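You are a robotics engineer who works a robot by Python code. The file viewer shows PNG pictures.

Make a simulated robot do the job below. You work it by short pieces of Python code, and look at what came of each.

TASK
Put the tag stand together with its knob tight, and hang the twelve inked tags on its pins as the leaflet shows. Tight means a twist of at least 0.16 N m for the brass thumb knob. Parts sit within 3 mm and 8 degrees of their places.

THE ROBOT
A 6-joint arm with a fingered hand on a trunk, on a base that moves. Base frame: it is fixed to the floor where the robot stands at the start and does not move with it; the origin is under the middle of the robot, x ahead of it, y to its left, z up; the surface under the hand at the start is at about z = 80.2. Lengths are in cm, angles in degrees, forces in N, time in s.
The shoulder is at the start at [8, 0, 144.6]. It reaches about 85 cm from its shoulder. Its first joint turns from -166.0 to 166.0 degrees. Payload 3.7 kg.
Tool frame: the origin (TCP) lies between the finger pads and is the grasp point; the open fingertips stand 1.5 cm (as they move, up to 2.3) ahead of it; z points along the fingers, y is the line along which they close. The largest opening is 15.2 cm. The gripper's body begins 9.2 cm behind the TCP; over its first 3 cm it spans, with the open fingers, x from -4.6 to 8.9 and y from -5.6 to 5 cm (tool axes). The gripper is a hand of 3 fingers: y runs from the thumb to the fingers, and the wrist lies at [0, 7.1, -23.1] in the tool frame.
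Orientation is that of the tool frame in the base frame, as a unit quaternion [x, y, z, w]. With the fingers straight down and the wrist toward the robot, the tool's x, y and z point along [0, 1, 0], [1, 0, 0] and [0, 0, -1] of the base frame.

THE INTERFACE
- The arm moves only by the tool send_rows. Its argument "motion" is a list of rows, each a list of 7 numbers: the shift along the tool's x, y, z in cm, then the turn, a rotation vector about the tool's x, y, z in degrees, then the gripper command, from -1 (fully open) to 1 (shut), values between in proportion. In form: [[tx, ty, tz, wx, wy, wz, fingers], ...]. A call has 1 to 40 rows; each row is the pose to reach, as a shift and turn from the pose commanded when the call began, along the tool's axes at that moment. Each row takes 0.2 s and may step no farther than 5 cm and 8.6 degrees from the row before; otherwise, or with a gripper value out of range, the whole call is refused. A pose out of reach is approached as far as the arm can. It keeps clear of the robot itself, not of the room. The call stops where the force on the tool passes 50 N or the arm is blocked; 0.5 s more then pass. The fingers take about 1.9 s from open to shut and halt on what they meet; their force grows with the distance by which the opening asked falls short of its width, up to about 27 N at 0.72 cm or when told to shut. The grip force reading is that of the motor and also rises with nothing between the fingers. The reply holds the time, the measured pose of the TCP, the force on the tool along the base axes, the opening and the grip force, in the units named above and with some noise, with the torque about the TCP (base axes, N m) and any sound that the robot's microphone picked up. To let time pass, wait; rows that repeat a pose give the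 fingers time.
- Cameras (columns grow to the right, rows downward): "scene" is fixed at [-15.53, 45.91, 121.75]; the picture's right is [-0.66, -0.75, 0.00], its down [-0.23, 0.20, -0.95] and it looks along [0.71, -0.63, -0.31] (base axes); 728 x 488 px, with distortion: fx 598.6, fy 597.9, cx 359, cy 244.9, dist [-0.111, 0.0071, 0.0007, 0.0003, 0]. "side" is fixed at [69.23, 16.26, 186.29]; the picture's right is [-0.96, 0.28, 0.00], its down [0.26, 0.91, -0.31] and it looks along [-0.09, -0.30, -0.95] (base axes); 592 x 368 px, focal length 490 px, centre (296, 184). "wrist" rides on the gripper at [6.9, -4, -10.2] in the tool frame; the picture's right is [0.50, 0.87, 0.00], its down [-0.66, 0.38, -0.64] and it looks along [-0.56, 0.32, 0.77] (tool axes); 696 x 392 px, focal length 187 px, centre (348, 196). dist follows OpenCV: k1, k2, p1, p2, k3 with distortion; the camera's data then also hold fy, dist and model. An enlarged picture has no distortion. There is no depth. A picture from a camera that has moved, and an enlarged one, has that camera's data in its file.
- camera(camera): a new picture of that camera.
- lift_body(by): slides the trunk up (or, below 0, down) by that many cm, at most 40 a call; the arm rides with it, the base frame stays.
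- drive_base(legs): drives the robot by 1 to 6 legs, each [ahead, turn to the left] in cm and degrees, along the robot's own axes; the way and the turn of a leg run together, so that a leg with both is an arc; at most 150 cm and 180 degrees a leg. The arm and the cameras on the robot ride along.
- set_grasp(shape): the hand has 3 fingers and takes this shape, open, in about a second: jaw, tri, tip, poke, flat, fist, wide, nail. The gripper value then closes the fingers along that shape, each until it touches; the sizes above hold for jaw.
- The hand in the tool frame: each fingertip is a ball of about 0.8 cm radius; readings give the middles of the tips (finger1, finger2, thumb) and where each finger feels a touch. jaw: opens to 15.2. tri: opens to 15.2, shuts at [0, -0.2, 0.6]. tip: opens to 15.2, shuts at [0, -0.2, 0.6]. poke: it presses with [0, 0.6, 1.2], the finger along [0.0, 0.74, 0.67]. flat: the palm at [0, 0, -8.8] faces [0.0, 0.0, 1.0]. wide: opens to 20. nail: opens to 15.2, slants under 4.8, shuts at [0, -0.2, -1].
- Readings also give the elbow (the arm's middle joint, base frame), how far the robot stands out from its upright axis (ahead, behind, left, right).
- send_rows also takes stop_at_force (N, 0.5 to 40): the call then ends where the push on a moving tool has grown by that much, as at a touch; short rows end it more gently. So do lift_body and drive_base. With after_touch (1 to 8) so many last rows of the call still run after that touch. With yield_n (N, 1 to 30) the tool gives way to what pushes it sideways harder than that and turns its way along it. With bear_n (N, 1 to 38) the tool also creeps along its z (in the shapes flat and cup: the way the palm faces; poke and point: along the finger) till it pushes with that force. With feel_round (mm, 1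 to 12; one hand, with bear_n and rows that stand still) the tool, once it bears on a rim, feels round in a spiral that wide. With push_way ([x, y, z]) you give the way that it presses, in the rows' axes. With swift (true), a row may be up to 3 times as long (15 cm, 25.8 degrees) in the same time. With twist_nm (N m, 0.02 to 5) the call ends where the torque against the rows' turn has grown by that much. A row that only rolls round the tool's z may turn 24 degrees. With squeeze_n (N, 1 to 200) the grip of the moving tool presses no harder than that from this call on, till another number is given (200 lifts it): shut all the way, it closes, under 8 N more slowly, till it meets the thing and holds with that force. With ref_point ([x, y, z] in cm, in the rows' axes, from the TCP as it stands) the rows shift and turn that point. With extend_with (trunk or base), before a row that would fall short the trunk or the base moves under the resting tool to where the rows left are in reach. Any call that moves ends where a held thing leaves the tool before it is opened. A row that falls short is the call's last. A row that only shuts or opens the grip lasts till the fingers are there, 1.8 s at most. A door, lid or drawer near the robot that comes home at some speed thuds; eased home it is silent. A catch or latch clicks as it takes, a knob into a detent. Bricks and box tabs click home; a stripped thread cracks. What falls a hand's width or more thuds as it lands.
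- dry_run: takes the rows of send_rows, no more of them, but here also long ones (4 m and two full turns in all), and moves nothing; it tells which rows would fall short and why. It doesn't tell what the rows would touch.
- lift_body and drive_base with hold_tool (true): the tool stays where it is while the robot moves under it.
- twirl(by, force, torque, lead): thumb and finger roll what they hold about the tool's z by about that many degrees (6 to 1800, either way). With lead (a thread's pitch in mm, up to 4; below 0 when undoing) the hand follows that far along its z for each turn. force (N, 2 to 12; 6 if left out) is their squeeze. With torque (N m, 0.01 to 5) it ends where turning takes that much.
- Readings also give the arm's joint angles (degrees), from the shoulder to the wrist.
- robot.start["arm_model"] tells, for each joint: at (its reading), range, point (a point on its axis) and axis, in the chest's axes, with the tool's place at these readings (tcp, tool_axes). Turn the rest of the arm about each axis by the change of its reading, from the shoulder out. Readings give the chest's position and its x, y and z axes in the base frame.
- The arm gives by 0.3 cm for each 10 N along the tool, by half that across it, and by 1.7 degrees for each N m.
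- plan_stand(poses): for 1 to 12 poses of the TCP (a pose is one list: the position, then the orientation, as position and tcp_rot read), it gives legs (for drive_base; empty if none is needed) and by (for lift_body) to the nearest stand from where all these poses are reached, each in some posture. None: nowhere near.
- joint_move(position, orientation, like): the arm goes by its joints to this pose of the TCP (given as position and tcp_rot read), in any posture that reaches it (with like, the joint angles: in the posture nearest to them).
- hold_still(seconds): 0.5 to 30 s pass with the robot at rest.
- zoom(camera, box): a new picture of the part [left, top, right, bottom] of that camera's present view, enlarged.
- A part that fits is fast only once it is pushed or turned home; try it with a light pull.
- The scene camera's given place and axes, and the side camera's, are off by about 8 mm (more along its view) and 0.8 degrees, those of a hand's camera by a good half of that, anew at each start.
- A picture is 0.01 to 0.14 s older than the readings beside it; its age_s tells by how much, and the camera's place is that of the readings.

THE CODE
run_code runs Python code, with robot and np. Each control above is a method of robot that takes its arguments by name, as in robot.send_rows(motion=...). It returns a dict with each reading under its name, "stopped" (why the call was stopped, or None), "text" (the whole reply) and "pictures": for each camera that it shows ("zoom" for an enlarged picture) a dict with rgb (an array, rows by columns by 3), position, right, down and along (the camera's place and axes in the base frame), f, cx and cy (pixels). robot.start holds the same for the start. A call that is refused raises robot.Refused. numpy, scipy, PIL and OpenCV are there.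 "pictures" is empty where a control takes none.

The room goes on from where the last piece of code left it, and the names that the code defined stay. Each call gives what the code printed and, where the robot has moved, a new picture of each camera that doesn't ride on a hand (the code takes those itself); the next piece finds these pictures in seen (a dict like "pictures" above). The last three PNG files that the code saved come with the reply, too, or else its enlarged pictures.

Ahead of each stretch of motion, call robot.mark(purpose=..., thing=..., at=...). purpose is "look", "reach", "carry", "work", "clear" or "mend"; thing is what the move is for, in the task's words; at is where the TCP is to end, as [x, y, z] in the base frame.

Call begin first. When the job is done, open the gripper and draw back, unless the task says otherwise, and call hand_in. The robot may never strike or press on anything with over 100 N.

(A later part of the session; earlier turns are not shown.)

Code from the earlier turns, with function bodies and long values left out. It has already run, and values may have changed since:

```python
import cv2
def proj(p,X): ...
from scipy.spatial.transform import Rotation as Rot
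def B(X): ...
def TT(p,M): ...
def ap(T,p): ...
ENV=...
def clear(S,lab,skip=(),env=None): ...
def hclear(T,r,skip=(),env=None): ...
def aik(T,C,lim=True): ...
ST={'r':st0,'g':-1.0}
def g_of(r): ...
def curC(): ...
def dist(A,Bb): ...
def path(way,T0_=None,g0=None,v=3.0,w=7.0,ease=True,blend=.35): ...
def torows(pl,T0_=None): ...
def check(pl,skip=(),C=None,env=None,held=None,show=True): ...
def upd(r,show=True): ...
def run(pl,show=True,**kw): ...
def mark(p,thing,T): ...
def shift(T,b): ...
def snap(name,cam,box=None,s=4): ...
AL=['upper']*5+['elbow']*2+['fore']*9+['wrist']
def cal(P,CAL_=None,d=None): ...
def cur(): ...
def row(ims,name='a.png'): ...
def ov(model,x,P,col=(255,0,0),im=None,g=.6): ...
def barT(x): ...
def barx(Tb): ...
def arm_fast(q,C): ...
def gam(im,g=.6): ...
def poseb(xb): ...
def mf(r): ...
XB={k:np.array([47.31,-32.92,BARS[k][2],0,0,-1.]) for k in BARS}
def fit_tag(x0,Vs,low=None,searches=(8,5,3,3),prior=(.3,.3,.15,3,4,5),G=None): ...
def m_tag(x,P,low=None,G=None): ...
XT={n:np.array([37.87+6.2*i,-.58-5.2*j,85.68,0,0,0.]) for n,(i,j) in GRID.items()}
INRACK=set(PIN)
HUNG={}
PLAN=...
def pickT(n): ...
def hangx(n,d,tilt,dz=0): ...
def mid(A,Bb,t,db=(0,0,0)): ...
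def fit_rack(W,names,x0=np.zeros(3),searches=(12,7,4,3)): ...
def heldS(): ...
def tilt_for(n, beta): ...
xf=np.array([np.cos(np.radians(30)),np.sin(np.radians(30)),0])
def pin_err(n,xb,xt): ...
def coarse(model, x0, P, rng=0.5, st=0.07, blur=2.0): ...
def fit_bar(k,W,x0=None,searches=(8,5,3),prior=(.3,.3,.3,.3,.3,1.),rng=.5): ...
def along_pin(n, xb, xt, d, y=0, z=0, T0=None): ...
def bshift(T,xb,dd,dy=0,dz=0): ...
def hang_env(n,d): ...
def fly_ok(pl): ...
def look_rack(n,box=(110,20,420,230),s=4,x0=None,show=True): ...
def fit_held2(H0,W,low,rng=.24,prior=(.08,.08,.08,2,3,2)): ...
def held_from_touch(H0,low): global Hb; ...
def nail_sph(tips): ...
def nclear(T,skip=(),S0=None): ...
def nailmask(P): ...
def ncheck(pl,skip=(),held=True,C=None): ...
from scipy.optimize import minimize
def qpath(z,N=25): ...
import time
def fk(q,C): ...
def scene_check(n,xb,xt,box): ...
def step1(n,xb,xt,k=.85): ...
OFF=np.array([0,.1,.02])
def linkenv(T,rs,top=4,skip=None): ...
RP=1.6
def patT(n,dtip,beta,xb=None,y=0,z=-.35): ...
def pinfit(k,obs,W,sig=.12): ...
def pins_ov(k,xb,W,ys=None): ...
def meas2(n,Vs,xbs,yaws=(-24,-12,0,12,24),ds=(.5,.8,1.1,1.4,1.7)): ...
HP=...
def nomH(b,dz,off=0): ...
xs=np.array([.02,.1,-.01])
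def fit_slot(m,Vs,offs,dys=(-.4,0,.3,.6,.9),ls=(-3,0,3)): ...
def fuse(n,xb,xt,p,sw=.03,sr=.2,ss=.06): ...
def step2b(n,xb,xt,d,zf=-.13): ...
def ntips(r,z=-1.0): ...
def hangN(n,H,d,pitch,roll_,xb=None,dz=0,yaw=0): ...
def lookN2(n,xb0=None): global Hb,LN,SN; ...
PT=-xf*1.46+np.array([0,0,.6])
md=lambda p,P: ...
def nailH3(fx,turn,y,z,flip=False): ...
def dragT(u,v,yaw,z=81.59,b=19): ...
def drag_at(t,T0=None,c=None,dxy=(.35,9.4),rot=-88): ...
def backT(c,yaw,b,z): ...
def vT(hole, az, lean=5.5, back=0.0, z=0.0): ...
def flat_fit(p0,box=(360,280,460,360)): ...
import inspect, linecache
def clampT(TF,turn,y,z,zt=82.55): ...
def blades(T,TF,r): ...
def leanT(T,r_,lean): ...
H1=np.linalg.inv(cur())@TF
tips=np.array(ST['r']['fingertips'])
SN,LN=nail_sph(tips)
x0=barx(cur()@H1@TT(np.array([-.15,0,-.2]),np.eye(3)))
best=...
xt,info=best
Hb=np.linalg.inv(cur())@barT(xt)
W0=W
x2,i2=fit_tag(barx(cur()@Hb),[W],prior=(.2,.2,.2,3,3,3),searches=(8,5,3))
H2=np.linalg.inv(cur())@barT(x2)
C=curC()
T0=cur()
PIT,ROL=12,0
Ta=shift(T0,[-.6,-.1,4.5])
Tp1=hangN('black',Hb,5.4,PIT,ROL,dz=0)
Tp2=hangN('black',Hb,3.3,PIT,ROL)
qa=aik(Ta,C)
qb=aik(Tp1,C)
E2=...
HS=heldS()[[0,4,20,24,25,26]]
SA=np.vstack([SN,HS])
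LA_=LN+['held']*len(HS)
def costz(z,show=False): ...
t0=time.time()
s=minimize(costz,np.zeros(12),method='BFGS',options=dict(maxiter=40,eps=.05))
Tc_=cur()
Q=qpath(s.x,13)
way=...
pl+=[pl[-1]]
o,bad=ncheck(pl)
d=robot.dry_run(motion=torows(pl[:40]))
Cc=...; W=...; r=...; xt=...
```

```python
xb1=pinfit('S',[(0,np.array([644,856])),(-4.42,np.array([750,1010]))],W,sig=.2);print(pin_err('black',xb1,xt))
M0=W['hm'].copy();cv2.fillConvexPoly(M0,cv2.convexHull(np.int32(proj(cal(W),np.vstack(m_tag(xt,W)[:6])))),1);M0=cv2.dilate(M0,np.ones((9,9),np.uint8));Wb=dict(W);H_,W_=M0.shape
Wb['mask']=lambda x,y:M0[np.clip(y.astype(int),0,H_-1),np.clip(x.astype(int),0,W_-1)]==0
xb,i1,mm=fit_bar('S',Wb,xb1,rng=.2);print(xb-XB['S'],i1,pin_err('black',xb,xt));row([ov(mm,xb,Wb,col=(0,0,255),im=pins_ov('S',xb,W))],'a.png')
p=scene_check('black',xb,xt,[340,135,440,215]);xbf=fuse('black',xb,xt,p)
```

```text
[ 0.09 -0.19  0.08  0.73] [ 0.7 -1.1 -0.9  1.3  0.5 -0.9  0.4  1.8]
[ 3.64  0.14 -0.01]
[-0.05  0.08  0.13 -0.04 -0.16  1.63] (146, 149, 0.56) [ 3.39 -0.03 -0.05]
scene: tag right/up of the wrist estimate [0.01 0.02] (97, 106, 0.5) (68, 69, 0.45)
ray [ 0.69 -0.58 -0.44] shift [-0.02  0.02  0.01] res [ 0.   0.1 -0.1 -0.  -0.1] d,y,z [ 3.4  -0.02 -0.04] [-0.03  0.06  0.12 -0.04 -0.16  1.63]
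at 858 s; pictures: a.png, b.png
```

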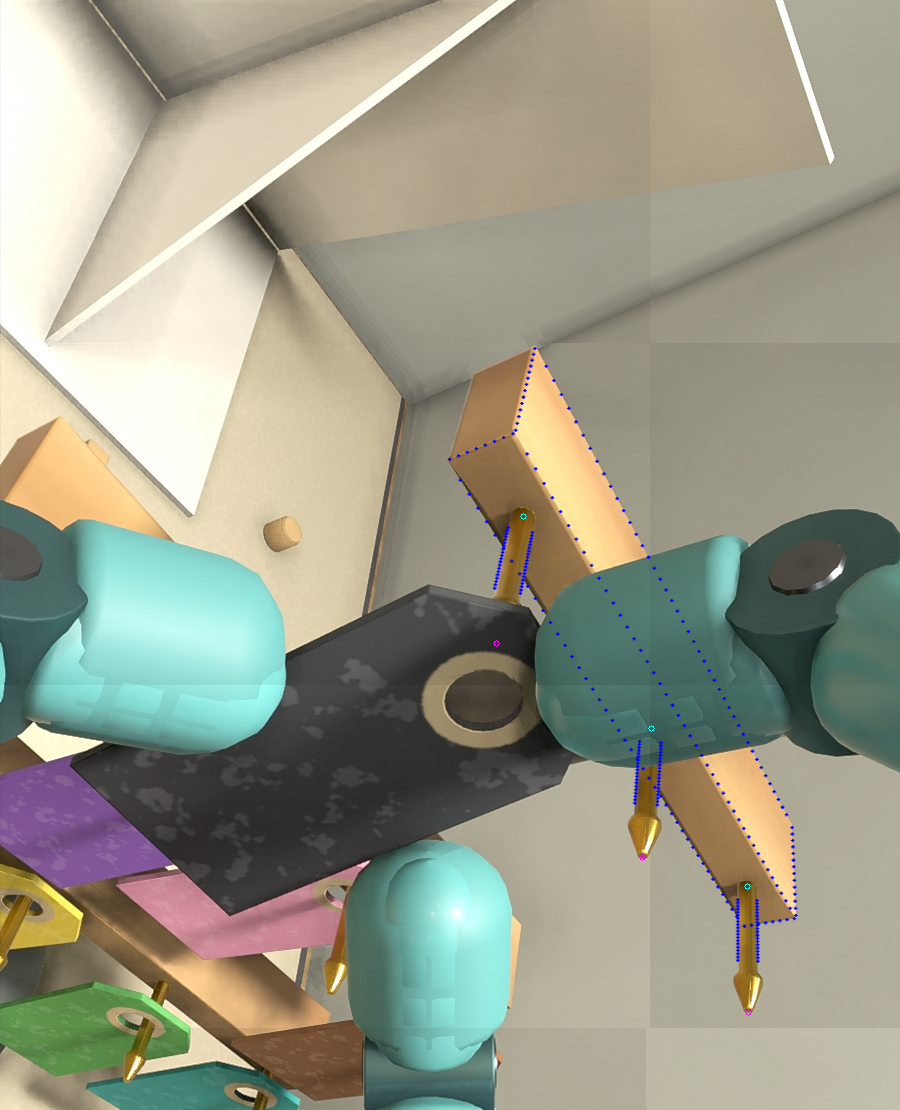

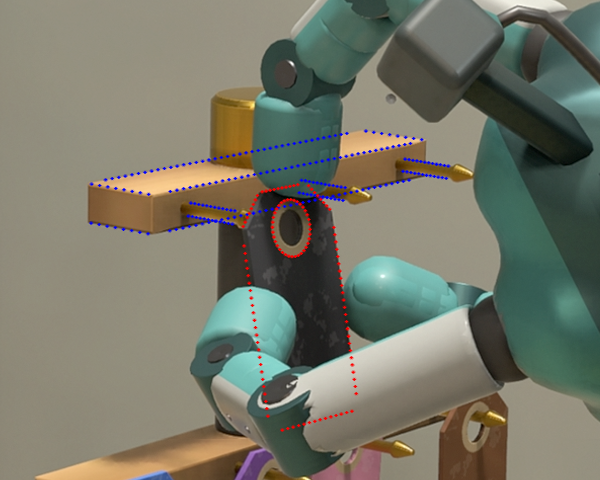

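```python
xb=xbf;r=step1('black',xb,xt,k=.95)
W,xt=lookN2('black');row([ov(lambda x,P:m_tag(x,P),xt,W,col=(255,255,0),im=pins_ov('S',xb,W))[330:1050,300:850]],'a.png');print(pin_err('black',xb,xt),r.get('touch'))
Cc=snap('Cz','scene',[362,150,402,190],6);row([cv2.resize(gam(Cc['rgb'],.6),None,fx=3,fy=3,interpolation=cv2.INTER_CUBIC)],'b.png')
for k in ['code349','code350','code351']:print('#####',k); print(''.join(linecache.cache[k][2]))
```

```text
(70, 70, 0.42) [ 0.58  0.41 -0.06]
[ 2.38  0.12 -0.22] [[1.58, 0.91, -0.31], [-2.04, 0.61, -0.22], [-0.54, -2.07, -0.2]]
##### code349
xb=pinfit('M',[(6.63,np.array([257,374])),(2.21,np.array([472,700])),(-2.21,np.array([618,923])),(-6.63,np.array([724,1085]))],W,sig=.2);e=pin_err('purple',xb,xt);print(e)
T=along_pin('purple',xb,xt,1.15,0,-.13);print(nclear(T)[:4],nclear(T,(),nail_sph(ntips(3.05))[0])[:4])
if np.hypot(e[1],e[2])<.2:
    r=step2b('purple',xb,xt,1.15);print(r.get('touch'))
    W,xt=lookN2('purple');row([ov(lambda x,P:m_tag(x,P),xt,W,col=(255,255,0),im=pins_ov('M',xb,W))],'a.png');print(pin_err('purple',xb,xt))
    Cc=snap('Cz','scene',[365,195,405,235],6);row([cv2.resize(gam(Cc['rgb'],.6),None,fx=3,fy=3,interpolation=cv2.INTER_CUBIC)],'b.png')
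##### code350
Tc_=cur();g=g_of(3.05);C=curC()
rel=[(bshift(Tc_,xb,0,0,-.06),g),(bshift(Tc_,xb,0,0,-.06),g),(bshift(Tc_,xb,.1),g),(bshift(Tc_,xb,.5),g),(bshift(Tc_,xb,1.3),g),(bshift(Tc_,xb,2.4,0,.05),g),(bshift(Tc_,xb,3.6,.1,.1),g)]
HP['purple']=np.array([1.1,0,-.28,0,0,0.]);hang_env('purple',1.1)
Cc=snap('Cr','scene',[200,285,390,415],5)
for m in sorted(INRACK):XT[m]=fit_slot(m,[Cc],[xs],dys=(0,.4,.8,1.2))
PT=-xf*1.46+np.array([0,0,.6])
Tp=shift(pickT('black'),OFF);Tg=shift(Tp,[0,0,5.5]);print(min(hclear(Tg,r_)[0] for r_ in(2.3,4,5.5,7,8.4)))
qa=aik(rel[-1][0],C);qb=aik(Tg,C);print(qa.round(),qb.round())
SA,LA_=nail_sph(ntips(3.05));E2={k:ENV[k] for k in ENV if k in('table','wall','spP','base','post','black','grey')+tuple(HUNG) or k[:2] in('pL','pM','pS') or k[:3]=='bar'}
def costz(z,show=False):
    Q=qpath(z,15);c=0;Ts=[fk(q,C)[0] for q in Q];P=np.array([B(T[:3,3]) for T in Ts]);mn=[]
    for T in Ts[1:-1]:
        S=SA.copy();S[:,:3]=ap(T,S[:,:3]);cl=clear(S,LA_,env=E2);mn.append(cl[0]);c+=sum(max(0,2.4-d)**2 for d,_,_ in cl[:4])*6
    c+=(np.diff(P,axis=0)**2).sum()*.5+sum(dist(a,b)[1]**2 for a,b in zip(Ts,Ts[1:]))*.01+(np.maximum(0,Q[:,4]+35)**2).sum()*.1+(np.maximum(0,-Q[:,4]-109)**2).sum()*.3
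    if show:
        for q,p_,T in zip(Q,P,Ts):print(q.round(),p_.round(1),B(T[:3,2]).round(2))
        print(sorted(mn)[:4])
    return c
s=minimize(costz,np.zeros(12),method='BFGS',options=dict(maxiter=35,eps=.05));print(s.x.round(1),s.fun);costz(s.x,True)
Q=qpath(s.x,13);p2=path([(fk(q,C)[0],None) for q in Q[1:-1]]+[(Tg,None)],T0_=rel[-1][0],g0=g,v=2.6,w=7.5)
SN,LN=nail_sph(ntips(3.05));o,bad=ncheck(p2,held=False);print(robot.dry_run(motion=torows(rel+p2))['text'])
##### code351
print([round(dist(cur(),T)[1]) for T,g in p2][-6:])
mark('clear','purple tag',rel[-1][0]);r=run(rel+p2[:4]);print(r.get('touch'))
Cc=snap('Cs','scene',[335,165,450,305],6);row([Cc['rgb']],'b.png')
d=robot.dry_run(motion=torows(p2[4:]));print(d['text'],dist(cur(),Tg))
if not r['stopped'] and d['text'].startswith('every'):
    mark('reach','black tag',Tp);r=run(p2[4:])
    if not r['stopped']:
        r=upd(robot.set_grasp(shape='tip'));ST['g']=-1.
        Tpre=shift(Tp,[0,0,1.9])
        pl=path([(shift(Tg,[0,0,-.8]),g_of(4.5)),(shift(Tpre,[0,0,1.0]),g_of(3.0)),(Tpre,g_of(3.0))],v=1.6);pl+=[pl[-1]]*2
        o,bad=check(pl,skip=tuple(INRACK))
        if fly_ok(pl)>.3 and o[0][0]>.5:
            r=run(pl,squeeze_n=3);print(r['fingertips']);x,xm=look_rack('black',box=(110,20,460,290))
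at 859 s; pictures: scene, side, a.png, b.png
```

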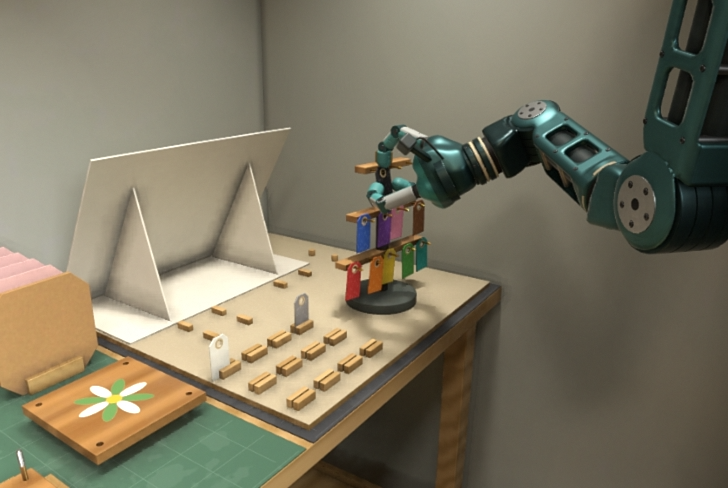

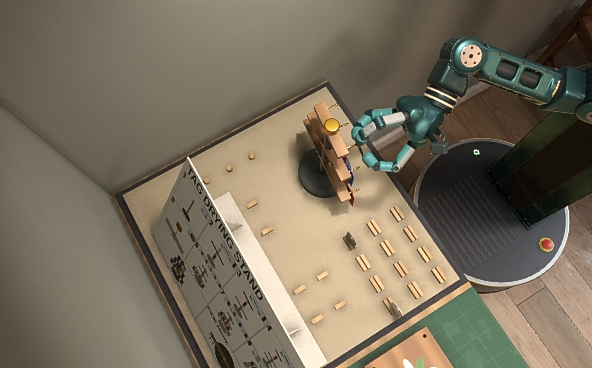

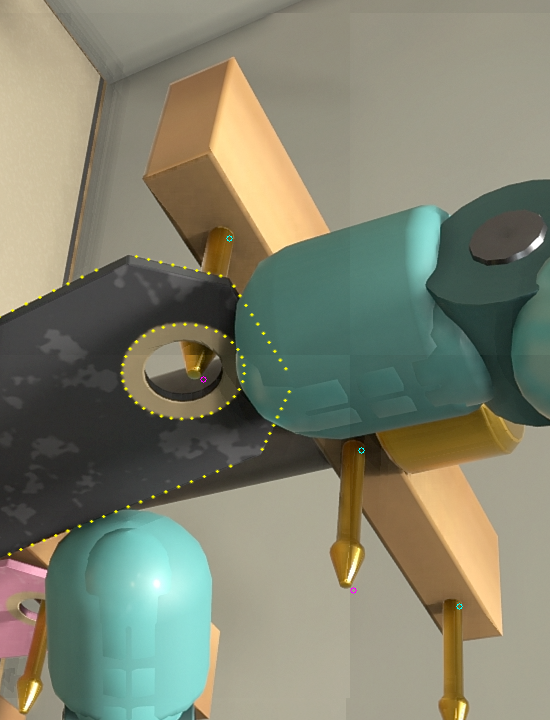

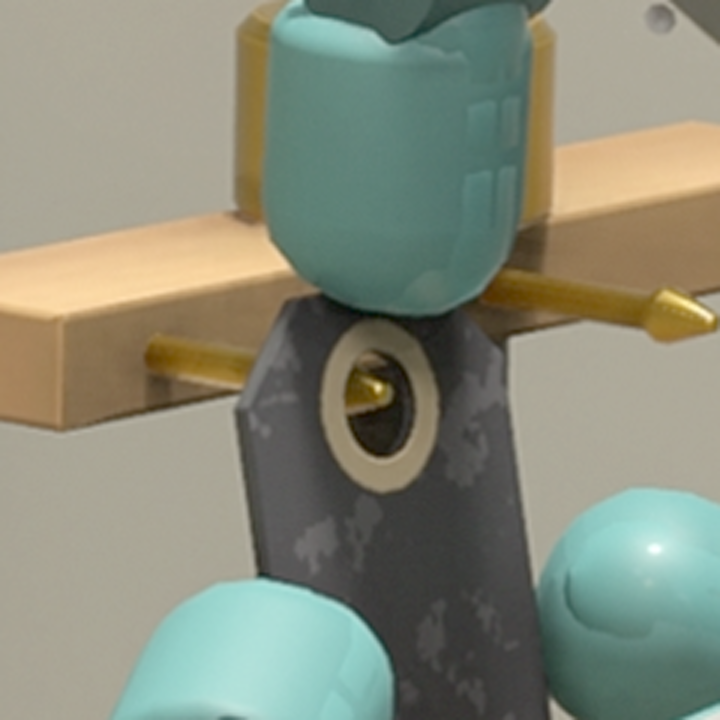

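```python
def barfitN(k,W,xt,xb0):
    M0=W['hm'].copy();cv2.fillConvexPoly(M0,cv2.convexHull(np.int32(proj(cal(W),np.vstack(m_tag(xt,W)[:6])))),1);M0=cv2.dilate(M0,np.ones((9,9),np.uint8));Wb=dict(W);H_,W_=M0.shape
    Wb['mask']=lambda x,y:M0[np.clip(y.astype(int),0,H_-1),np.clip(x.astype(int),0,W_-1)]==0
    x,i1,mm=fit_bar(k,Wb,xb0,rng=.2);print(x-xb0,i1);return x
xb=barfitN('S',W,xt,xb);e=pin_err('black',xb,xt);print(e)
DB=.7;T=along_pin('black',xb,xt,DB,0,-.13);print(nclear(T)[:4],nclear(T,(),nail_sph(ntips(3.05))[0])[:4])
if np.hypot(e[1],e[2])<.22:
    r=step2b('black',xb,xt,DB);print(r.get('touch'))
    W,xt=lookN2('black');xb=barfitN('S',W,xt,xb);row([ov(lambda x,P:m_tag(x,P),xt,W,col=(255,255,0),im=pins_ov('S',xb,W))],'a.png');print(pin_err('black',xb,xt))
    Cc=snap('Cz','scene',[355,150,395,190],6);row([cv2.resize(gam(Cc['rgb'],.6),None,fx=3,fy=3,interpolation=cv2.INTER_CUBIC)],'b.png')
```

```text
[ 0.05  0.04 -0.1  -0.05 -0.13 -0.13] (172, 173, 0.47)
[ 2.43  0.07 -0.11]
[(0.44, 'pS2', 'f19'), (0.82, 'barS', 'f19'), (1.36, 'pS1', 'f28'), (1.63, 'spP', 'f28')] [(1.09, 'pS2', 'f19'), (1.17, 'barS', 'f19'), (1.39, 'pS1', 'f28'), (1.62, 'spP', 'f28')]
t 862.1 B [ 45.21 -28.2  103.3 ] F [0.12 0.07 0.3 ] open 3.36 gf 5.3 q [41.8, 5.1, 0.0, 98.8, 57.3, -81.8, 5.6] zc 142.68 ['touch: [[1.44, 0.86, -0.15], [-2.14, 0.58, -0.24], [-0.6, -2.08, -0.19]]', "joints allow a turn about the tool's z of: [130.0, -200.0]", 'stops so far: 1']
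[[1.44, 0.86, -0.15], [-2.14, 0.58, -0.24], [-0.6, -2.08, -0.19]]
(58, 60, 0.34) [ 0.58  0.41 -0.06]
[-0.15  0.08  0.02  0.14  0.21  0.32] (141, 150, 0.56)
[ 0.58 -0.12 -0.12]
at 862 s; pictures: scene, side, a.png, b.png
```

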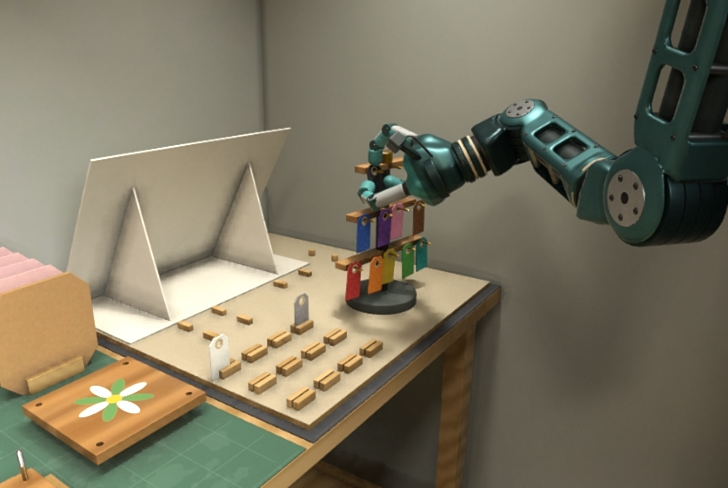

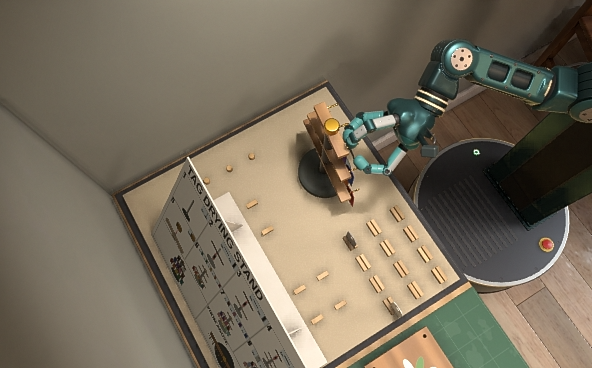

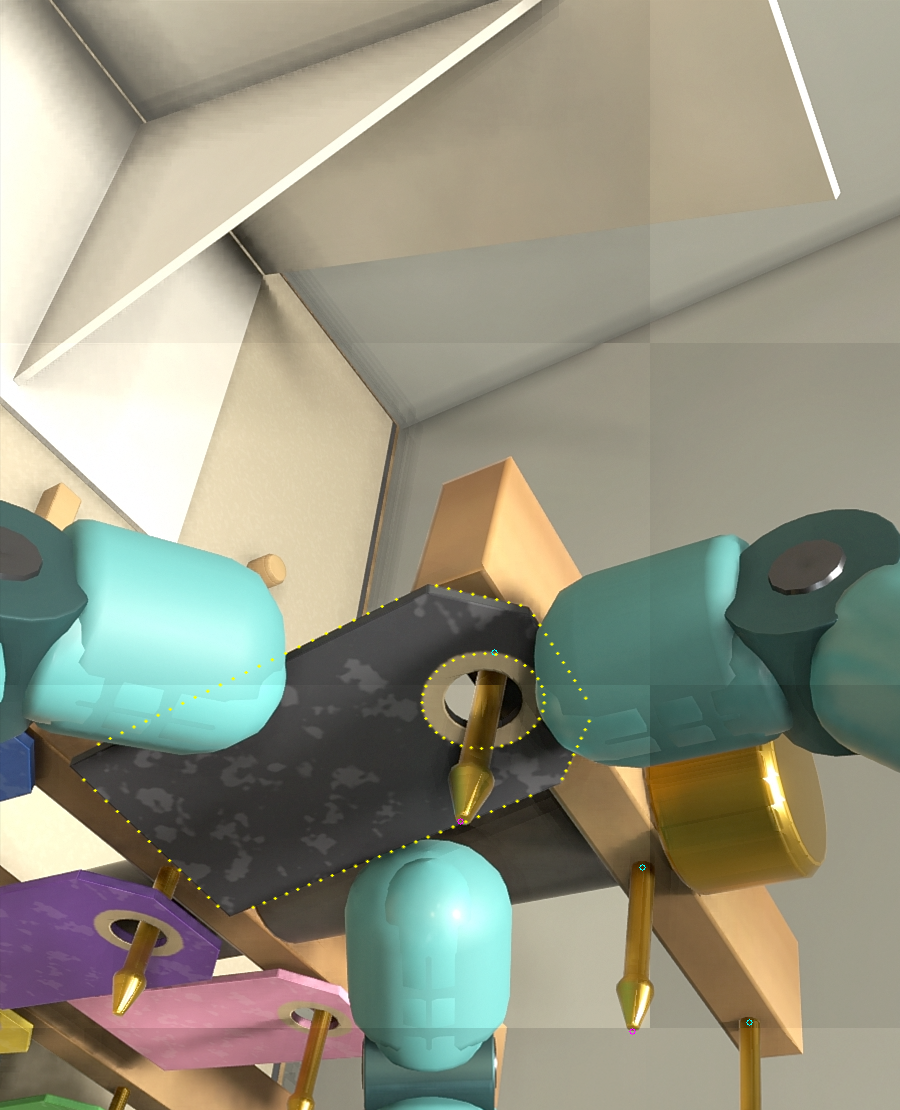

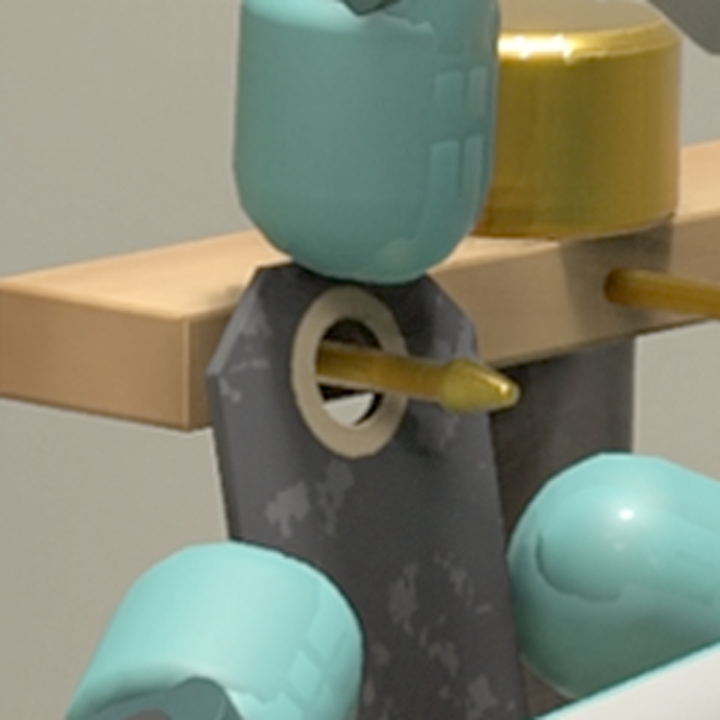

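```python
xbS=xb.copy();xtB=xt.copy()
print(PLAN,OFF,PT,xf,RP,INRACK)
```

```text
{'red': (-2, -0.1, 0, 14, 1.0), 'teal': (-6, 0, 0, 14, 1.0), 'yellow': (20, 0.1, 0, 23, 1.0), 'orange': (18, 0.1, 0, 19, 1.62), 'green': (-6, 0.1, 0, 17, 1.55), 'pink': (24, -0.12, 0, 26, 1.45), 'blue': (22, -0.12, 0, 24, 1.45), 'brown': (24, -0.12, 0, 26, 1.62), 'purple': (24, -0.12, 0, 26, 1.62), 'black': (28, -0.12, 0, 30, 1.55), 'white': (28, -0.12, 0, 30, 1.55), 'grey': (20, -0.12, 0, 22, 1.62)} [0.   0.1  0.02] [-1.26 -0.73  0.6 ] [0.87 0.5  0.  ] 1.6 {'grey', 'white'}
at 862 s; pictures: none, as the robot has not moved
```

```python
C=curC();print(xbS-XB['S'])
XB['S']=XB['S']+np.array([-.05,.05,0,0,0,1.55])
Rm=Rot.from_euler('z',XB['S'][5],degrees=True).as_matrix();TS=barT(XB['S'])
ENV['barS']=('b',B(ap(TS,np.array([0,0,-.5]))),[1.1,5.61,.5],Rm)
for i,o in enumerate((-4.42,0,4.42)):ENV['pS%d'%i]=('b',B(ap(TS,np.array([-1.095-1.265,o,-.5]))),[1.27,.22,.22],Rm)
Cc=snap('Cr','scene',[200,285,390,415],5)
for m in sorted(INRACK):
    old=XT[m].copy();XT[m]=fit_slot(m,[Cc],[xs],dys=(0,.4,.8,1.2));print(m,old,XT[m])
im=None
for m in INRACK:im=ov(lambda x,P:m_tag(x,P,3.3),XT[m]+np.r_[xs,0,0,0],Cc,im=im,g=.8) if im is not None else ov(lambda x,P:m_tag(x,P,3.3),XT[m]+np.r_[xs,0,0,0],Cc,g=.8)
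row([im])
PT=-xf*1.66+np.array([0,0,.6])
Hkeep=Hb.copy()
for n in('white','grey'):
    b,dz,off,bh,d=PLAN[n];Tp=shift(pickT(n),OFF);print(n,'pick',aik(Tp,C),linkenv(Tp,[3.]*3,3,skip=(n,)),clear(arm_fast(aik(Tp,C),C)[0],AL)[:1],arm_fast(aik(Tp,C),C)[1])
    Hb=nomH(b,dz);Hb[:3,3]+=xf*.15
    for bb in(bh,bh+3):
        tl=tilt_for(n,bb);T=poseb(hangx(n,d,tl,-.1));q=aik(T,C);print('  hang',bb,tl,q,None if q is None else arm_fast(q,C)[1],linkenv(T,[2.1,2.92,2.92],4))
Hb=Hkeep
print(aik(patT('white',1.33,34),C),linkenv(patT('white',1.33,34,z=-.05),[RP]*3,4))
```

```text
[-0.13  0.17  0.03  0.05 -0.08  1.81]
grey [(array([-0.04,  0.12,  0.22]), (105, 105, 0.28)), (array([-0.04,  0.13,  0.23]), (102, 103, 0.28))]
grey [ 50.28 -16.22  85.68   0.     0.14   0.22] [ 50.28 -16.22  85.68   0.     0.12   0.22]
white [(array([1.17, 0.18, 0.87]), (103, 104, 0.42)), (array([1.17, 0.21, 0.85]), (102, 104, 0.43))]
white [50.28  0.59 85.68  0.    0.17  0.84] [50.28  0.59 85.68  0.    0.18  0.87]
white pick [-23.73  17.41  64.54 -58.52 -63.68 -68.47] [(0.88, 'hred', 'f1t'), (1.77, 'table', 'f1t'), (2.41, 'hwhite', 'f1t')] [(18.49, 'hpink', 'wrist')] 12.093382355666826
  hang 30 2.0 [  33.22   13.75  109.42  -14.11  -64.87 -136.29] 11.398774484601198 [(0.09, 'pS1', 'f2t'), (0.46, 'post', 'f2m'), (0.68, 'barS', 'f2t'), (1.26, 'spP', 'f2t')]
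  hang 33 5.0 [  33.87   11.88  110.06  -13.22  -61.09 -135.08] 11.160676000175503 [(0.09, 'pS1', 'f2t'), (0.54, 'post', 'f2m'), (0.67, 'barS', 'f2t'), (1.26, 'spP', 'f2t')]
grey pick [  1.61  15.74  71.54 -42.57 -52.13 -99.55] [(0.83, 'barL', 'thp'), (1.34, 'hpurple', 'f1t'), (2.13, 'red', 'thp')] [(14.29, 'blue', 'wrist')] 12.147211459669371
  hang 22 2.0 [  25.11   16.56  110.2   -21.63  -76.92 -134.87] 11.953641377389697 [(0.09, 'pS2', 'f2t'), (0.25, 'pS0', 'tht'), (0.68, 'barS', 'tht'), (1.41, 'pS1', 'tht')]
  hang 25 5.0 [  25.61   14.52  111.52  -20.99  -73.63 -133.39] 11.685370073181307 [(0.09, 'pS2', 'f2t'), (0.25, 'pS0', 'tht'), (0.72, 'barS', 'tht'), (1.41, 'pS1', 'tht')]
[  33.74   12.5   109.21  -13.25  -60.08 -134.4 ] [(0.37, 'pS0', 'f2t'), (0.53, 'barS', 'f2t'), (0.67, 'post', 'f2m'), (0.98, 'pS1', 'f2m')]
at 862 s; pictures: a.png
```

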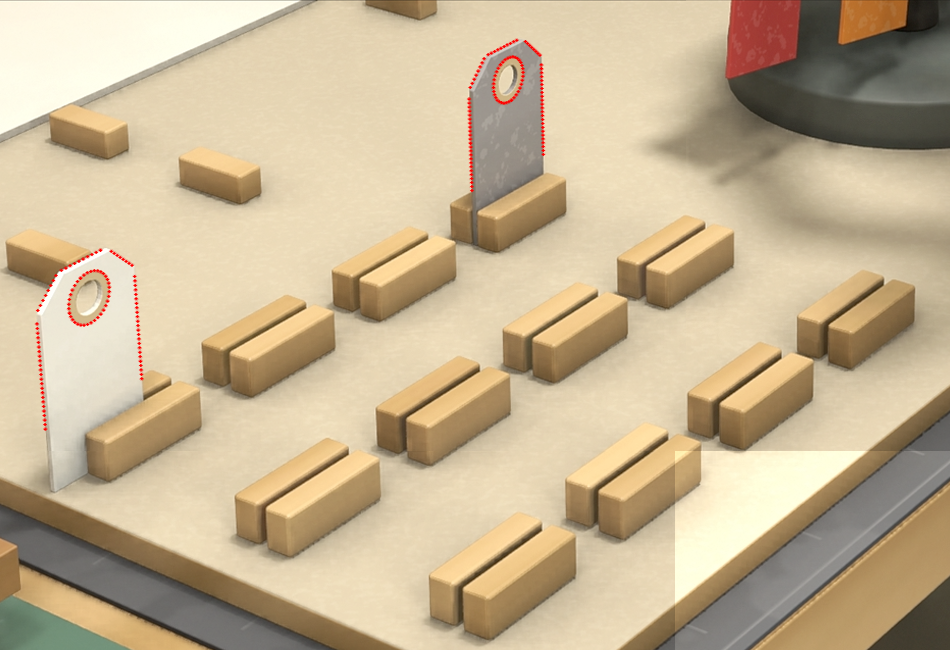

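```python
xb=xbS;e=pin_err('black',xb,xtB);print(e)
Tc_=bshift(cur(),xb,-.22,.06,-.03);print(nclear(Tc_)[:3],nclear(Tc_,(),nail_sph(ntips(3.05))[0])[:3])
g=g_of(3.05);Trel=Tc_.copy()
rel=[(bshift(Tc_,xb,0,0,-.03),g),(bshift(Tc_,xb,0,0,-.03),g),(bshift(Tc_,xb,.1),g),(bshift(Tc_,xb,.5),g),(bshift(Tc_,xb,1.3),g),(bshift(Tc_,xb,2.5,0,.05),g),(bshift(Tc_,xb,4.0,.2,.1),g)]
HP['black']=np.array([.4,0,-.28,0,0,0.]);hang_env('black',.4)
Tp=shift(pickT('white'),OFF);Tg=shift(Tp,[0,0,5.0]);print(min(hclear(Tg,r_)[0] for r_ in(2.3,4,5.5,7,8.4)))
qa=aik(rel[-1][0],C);qb=aik(Tg,C);print(qa.round(),qb.round())
SA,LA_=nail_sph(ntips(3.05));E2={k:ENV[k] for k in ENV if k in('table','wall','spP','base','post','white','grey','leaf')+tuple(HUNG) or k[:2] in('pL','pM','pS') or k[:3]=='bar'}
def costz(z,show=False):
    Q=qpath(z,15);c=0;Ts=[fk(q,C)[0] for q in Q];P=np.array([B(T[:3,3]) for T in Ts]);mn=[]
    for T in Ts[1:-1]:
        S=SA.copy();S[:,:3]=ap(T,S[:,:3]);cl=clear(S,LA_,env=E2);mn.append(cl[0]);c+=sum(max(0,2.6-d)**2 for d,_,_ in cl[:4])*6
    c+=(np.diff(P,axis=0)**2).sum()*.5+sum(dist(a,b)[1]**2 for a,b in zip(Ts,Ts[1:]))*.02+(np.maximum(0,Q[:,4]+35)**2).sum()*.1+(np.maximum(0,-Q[:,4]-109)**2).sum()*.3
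    if show:
        for q,p_,T in zip(Q,P,Ts):print(q.round(),p_.round(1),B(T[:3,2]).round(2))
        print(sorted(mn)[:4])
    return c
s=minimize(costz,np.zeros(12),method='BFGS',options=dict(maxiter=35,eps=.05));print(s.x.round(1),s.fun);costz(s.x,True)
Q=qpath(s.x,13);p2=path([(fk(q,C)[0],None) for q in Q[1:-1]]+[(Tg,None)],T0_=rel[-1][0],g0=g,v=2.8,w=7.5)
SNk,LNk=SN,LN;SN,LN=nail_sph(ntips(3.05));o,bad=ncheck(p2,held=False);print(robot.dry_run(motion=torows(rel+p2))['text'],len(rel+p2),[round(dist(cur(),T)[1]) for T,g_ in p2][-3:])
```

```text
[ 0.58 -0.12 -0.12]
[(0.45, 'pS2', 'f19'), (0.59, 'barS', 'f19'), (1.37, 'pS1', 'f28')] [(1.01, 'barS', 'f19'), (1.1, 'pS2', 'f19'), (1.4, 'pS1', 'f28')]
(2.61, 'white', 'th9')
[ 45.  -1. 106.  58. -85.   5.] [-24.  16.  78. -54. -70. -79.]
[ 2.5 -6.6 14.6 -2.7 -3.8 -9.   1.1  0.3 -1.5  0.1 -1.7 -0.7] 85.62490449334823
[ 45.  -1. 106.  58. -85.   5.] [ 41.5 -27.2 103.3] [ 0.96 -0.16 -0.22]
[ 41.  -1. 106.  50. -86.  -4.] [ 42.2 -25.1 102.1] [ 0.97 -0.1  -0.23]
[ 37.  -1. 107.  41. -86. -12.] [ 42.6 -23.  100.8] [ 0.97 -0.03 -0.25]
[ 33.  -1. 107.  33. -86. -20.] [ 42.9 -20.9  99.6] [ 0.96  0.05 -0.29]
[ 29.  -1. 108.  24. -86. -27.] [ 43.2 -18.9  98.5] [ 0.94  0.12 -0.33]
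[ 24.  -0. 108.  16. -85. -34.] [ 43.6 -16.9  97.6] [ 0.91  0.18 -0.38]
[ 19.   0. 107.   7. -83. -40.] [ 44.1 -15.   96.7] [ 0.87  0.23 -0.44]
[ 13.   1. 106.  -1. -82. -46.] [ 44.6 -13.1  95.9] [ 0.82  0.27 -0.5 ]
[  8.   2. 105.  -9. -80. -52.] [ 45.3 -11.2  95.1] [ 0.78  0.28 -0.56]
[  2.   4. 102. -17. -78. -57.] [46.  -9.2 94.2] [ 0.72  0.29 -0.63]
[ -3.   6.  99. -24. -76. -62.] [46.7 -7.2 93.3] [ 0.67  0.27 -0.69]
[ -8.   8.  95. -32. -74. -66.] [47.3 -5.3 92.3] [ 0.61  0.23 -0.76]
[-14.  10.  90. -39. -73. -71.] [47.8 -3.3 91.4] [ 0.55  0.17 -0.81]
[-19.  13.  84. -47. -71. -75.] [48.2 -1.3 90.7] [ 0.51  0.09 -0.86]
[-24.  16.  78. -54. -70. -79.] [48.5  0.7 90.3] [ 0.47  0.   -0.88]
[(2.6, 'pS2', 'f19'), (2.67, 'pS2', 'f25'), (2.74, 'pS2', 'f27'), (2.78, 'pS2', 'f28')]
27 unreach [] [(2.03, 'pS2', 'f1', 0), (2.6, 'black', 'f2', 6), (2.62, 'pS2', 'f2', 2), (2.75, 'pM3', 'f2', 6), (3.07, 'blue', 'f2', 8), (3.26, 'black', 'f1', 1), (3.39, 'pS1', 'f2', 0)] 
 q [-24.  -1.  78. -54. -86. -79.] [ 44.  16. 108.  56. -70.   2.] step [3. 2. 3. 4. 1. 4.]
would fall short: row 33, 34 (row 33: the arm can't take that pose from this posture; short by 0.4 cm and 146.0 degrees; another posture of the arm reaches the last pose; with extend_with the robot looks for a place from which the rows are in reach)
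fingertips at the last pose, as now bent (base frame): [[44.4, 12.6, 90.3], [46.8, 15.7, 92.0], [48.1, 11.3, 92.0]] 34 [178, 177, 174]
at 862 s; pictures: scene, side
```

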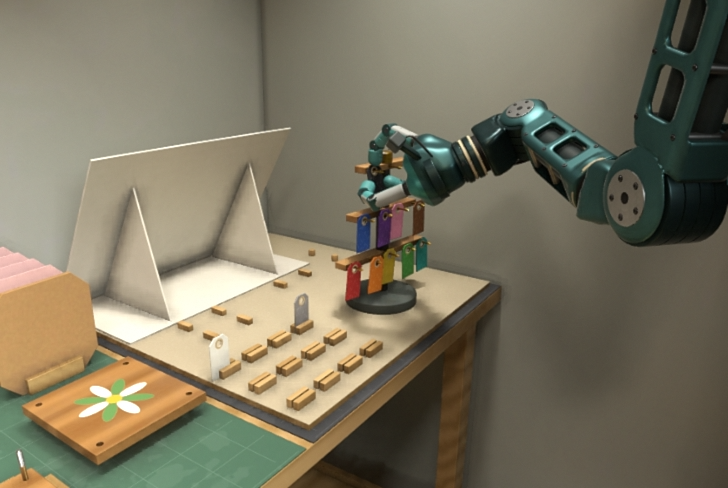

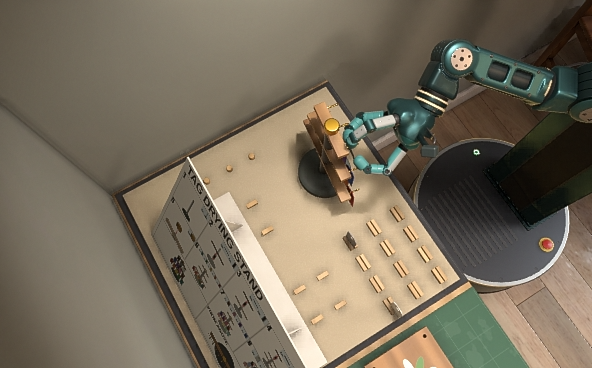

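```python
T0_=cur();r=run([(mid(T0_,Trel,.5),ST['g']),(Trel,ST['g'])],stop_at_force=3)
if not r['stopped']:
    mark('clear','black tag',rel[-1][0]);r=run(rel+p2[:12]);print(r.get('touch'))
    Cc=snap('Cs','scene',[330,135,450,305],6);row([gam(Cc['rgb'],.8)],'b.png')
    d=robot.dry_run(motion=torows(p2[12:]));print(d['text'],dist(cur(),Tg))
```

```text
t 863.0 B [ 45.55 -28.06 103.24] F [-0.49  0.86 -0.8 ] open 3.38 gf 5.7 q [41.5, 5.4, 0.0, 98.4, 57.2, -81.5, 5.6] zc 142.68 ['touch: [[1.53, 0.9, -0.29], [-2.08, 0.61, -0.18], [-0.49, -2.07, -0.3]]', "joints allow a turn about the tool's z of: [130.0, -200.0]", 'stops so far: 1']
t 867.3 B [ 44.22 -14.84  96.57] F [-0.09  0.44  0.4 ] open 4.7 gf 0.1 q [18.5, 0.4, 0.0, 106.9, 7.1, -82.9, -40.9] zc 142.68 ["joints allow a turn about the tool's z of: [240.0, -100.0]", 'stops so far: 1']
None
every row is in reach
fingertips at the last pose, as now bent (base frame): [[43.7, 12.5, 90.1], [46.8, 16.0, 92.2], [48.3, 10.9, 92.2]] (np.float64(17.29181709392735), np.float64(102.55524207068352))
at 867 s; pictures: scene, side, b.png
```

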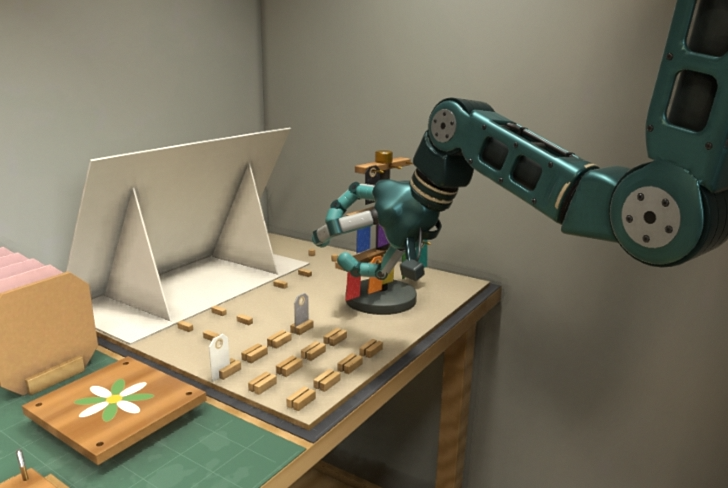

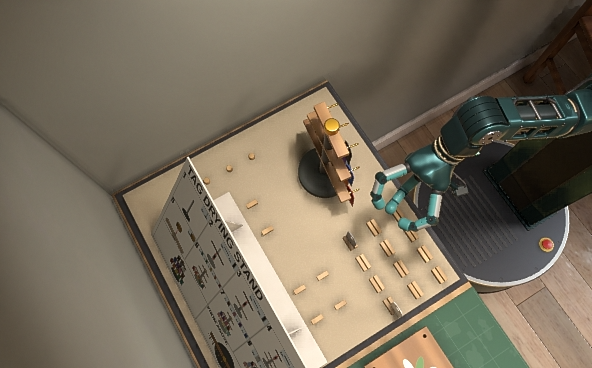

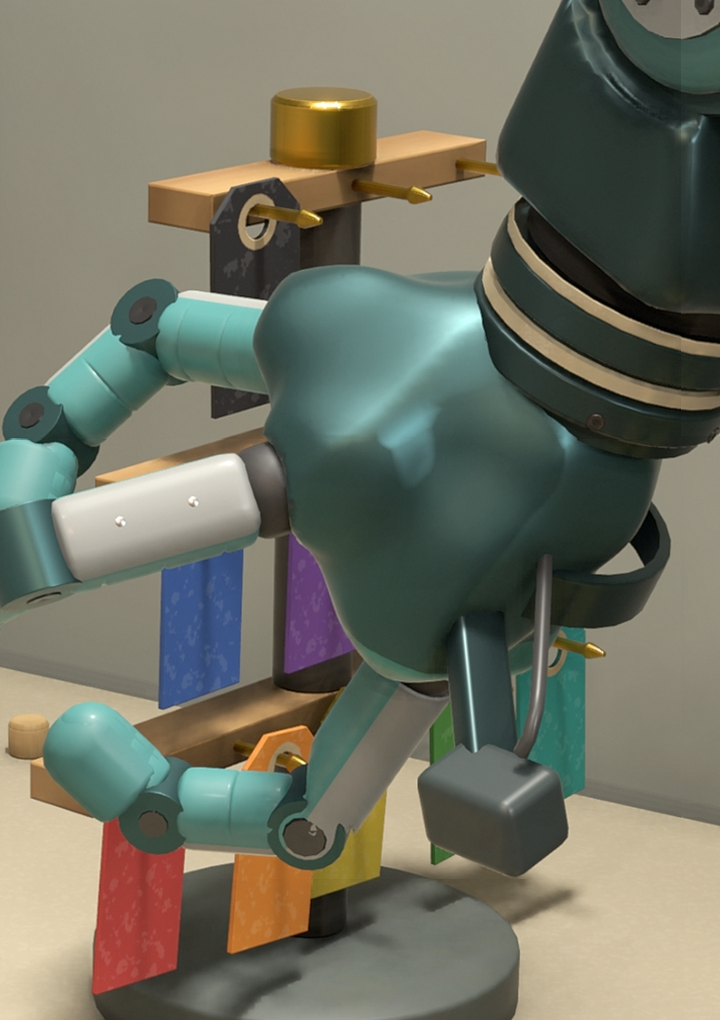

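```python
mark('reach','white tag',Tp);r=run(p2[12:])
if not r['stopped']:
    r=upd(robot.set_grasp(shape='tip'));ST['g']=-1.
    Tpre=shift(Tp,[0,0,1.9])
    pl=path([(shift(Tg,[0,0,-.8]),g_of(4.5)),(shift(Tpre,[0,0,1.0]),g_of(3.0)),(Tpre,g_of(3.0))],v=1.6);pl+=[pl[-1]]*2
    o,bad=check(pl,skip=tuple(INRACK))
    if fly_ok(pl)>.3 and o[0][0]>.5:
        r=run(pl,squeeze_n=3);print(r['fingertips']);x,xm=look_rack('white',box=(110,20,460,290))
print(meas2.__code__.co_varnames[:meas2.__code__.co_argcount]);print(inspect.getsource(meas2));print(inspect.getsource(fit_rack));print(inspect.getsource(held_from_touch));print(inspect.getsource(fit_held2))
```

```text
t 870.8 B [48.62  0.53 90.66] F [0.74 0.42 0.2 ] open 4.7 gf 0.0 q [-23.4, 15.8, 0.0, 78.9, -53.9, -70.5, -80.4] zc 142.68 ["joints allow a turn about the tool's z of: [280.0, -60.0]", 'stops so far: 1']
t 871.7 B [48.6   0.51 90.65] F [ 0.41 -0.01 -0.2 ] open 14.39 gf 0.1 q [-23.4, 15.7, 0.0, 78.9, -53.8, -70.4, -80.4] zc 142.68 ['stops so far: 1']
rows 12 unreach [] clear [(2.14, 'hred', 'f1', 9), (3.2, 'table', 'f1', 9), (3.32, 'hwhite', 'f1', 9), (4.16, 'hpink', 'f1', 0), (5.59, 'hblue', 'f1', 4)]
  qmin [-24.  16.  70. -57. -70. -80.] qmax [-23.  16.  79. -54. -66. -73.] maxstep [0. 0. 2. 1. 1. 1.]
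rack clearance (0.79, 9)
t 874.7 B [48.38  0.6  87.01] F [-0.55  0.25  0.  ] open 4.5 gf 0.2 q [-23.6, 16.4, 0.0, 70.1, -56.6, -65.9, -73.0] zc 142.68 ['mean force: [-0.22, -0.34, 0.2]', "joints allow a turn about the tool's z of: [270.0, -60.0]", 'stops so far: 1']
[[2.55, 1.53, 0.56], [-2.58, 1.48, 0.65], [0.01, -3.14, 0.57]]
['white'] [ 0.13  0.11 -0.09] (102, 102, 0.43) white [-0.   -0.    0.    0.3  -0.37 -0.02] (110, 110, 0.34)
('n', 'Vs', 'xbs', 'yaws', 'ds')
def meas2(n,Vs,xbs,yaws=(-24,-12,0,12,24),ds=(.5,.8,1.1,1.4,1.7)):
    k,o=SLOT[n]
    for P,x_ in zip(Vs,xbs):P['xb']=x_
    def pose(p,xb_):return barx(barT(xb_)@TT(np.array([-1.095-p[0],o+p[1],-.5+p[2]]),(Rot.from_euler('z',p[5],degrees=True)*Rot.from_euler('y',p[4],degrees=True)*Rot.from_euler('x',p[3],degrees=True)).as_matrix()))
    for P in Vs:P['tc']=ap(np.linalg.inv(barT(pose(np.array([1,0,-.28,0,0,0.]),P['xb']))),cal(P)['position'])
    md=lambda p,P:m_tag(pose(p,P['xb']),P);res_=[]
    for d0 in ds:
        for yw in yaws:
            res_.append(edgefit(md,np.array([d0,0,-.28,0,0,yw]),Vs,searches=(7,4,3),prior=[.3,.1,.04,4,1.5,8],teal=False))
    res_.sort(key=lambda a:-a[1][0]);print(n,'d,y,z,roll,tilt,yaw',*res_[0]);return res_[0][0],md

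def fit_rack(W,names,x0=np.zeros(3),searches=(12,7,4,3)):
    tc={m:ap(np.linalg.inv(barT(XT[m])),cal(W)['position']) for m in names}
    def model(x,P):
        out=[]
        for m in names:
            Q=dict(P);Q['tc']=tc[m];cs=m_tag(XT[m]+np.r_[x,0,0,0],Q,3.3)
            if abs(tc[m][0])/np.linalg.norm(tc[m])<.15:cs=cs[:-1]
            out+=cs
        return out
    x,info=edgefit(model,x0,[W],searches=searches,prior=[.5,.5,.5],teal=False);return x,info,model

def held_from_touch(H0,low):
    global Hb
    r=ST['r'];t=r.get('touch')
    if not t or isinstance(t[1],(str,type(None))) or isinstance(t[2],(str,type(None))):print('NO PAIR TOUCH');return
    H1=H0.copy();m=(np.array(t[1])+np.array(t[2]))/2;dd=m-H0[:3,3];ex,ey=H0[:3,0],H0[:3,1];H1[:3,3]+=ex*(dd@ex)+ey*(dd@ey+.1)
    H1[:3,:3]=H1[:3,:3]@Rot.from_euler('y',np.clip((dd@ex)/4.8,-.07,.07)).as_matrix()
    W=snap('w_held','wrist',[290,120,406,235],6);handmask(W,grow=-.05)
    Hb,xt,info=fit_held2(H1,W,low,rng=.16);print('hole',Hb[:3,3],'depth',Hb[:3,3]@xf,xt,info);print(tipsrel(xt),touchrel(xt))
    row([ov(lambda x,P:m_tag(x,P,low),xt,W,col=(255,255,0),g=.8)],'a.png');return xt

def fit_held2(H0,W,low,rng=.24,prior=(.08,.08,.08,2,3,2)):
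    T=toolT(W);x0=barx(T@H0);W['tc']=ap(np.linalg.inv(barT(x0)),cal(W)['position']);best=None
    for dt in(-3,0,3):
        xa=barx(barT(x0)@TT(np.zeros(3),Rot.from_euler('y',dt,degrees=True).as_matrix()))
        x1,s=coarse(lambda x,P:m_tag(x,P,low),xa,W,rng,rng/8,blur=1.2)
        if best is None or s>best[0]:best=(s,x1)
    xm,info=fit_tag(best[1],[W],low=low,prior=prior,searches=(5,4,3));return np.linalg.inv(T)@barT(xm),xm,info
at 875 s; pictures: scene, side, a.png
```

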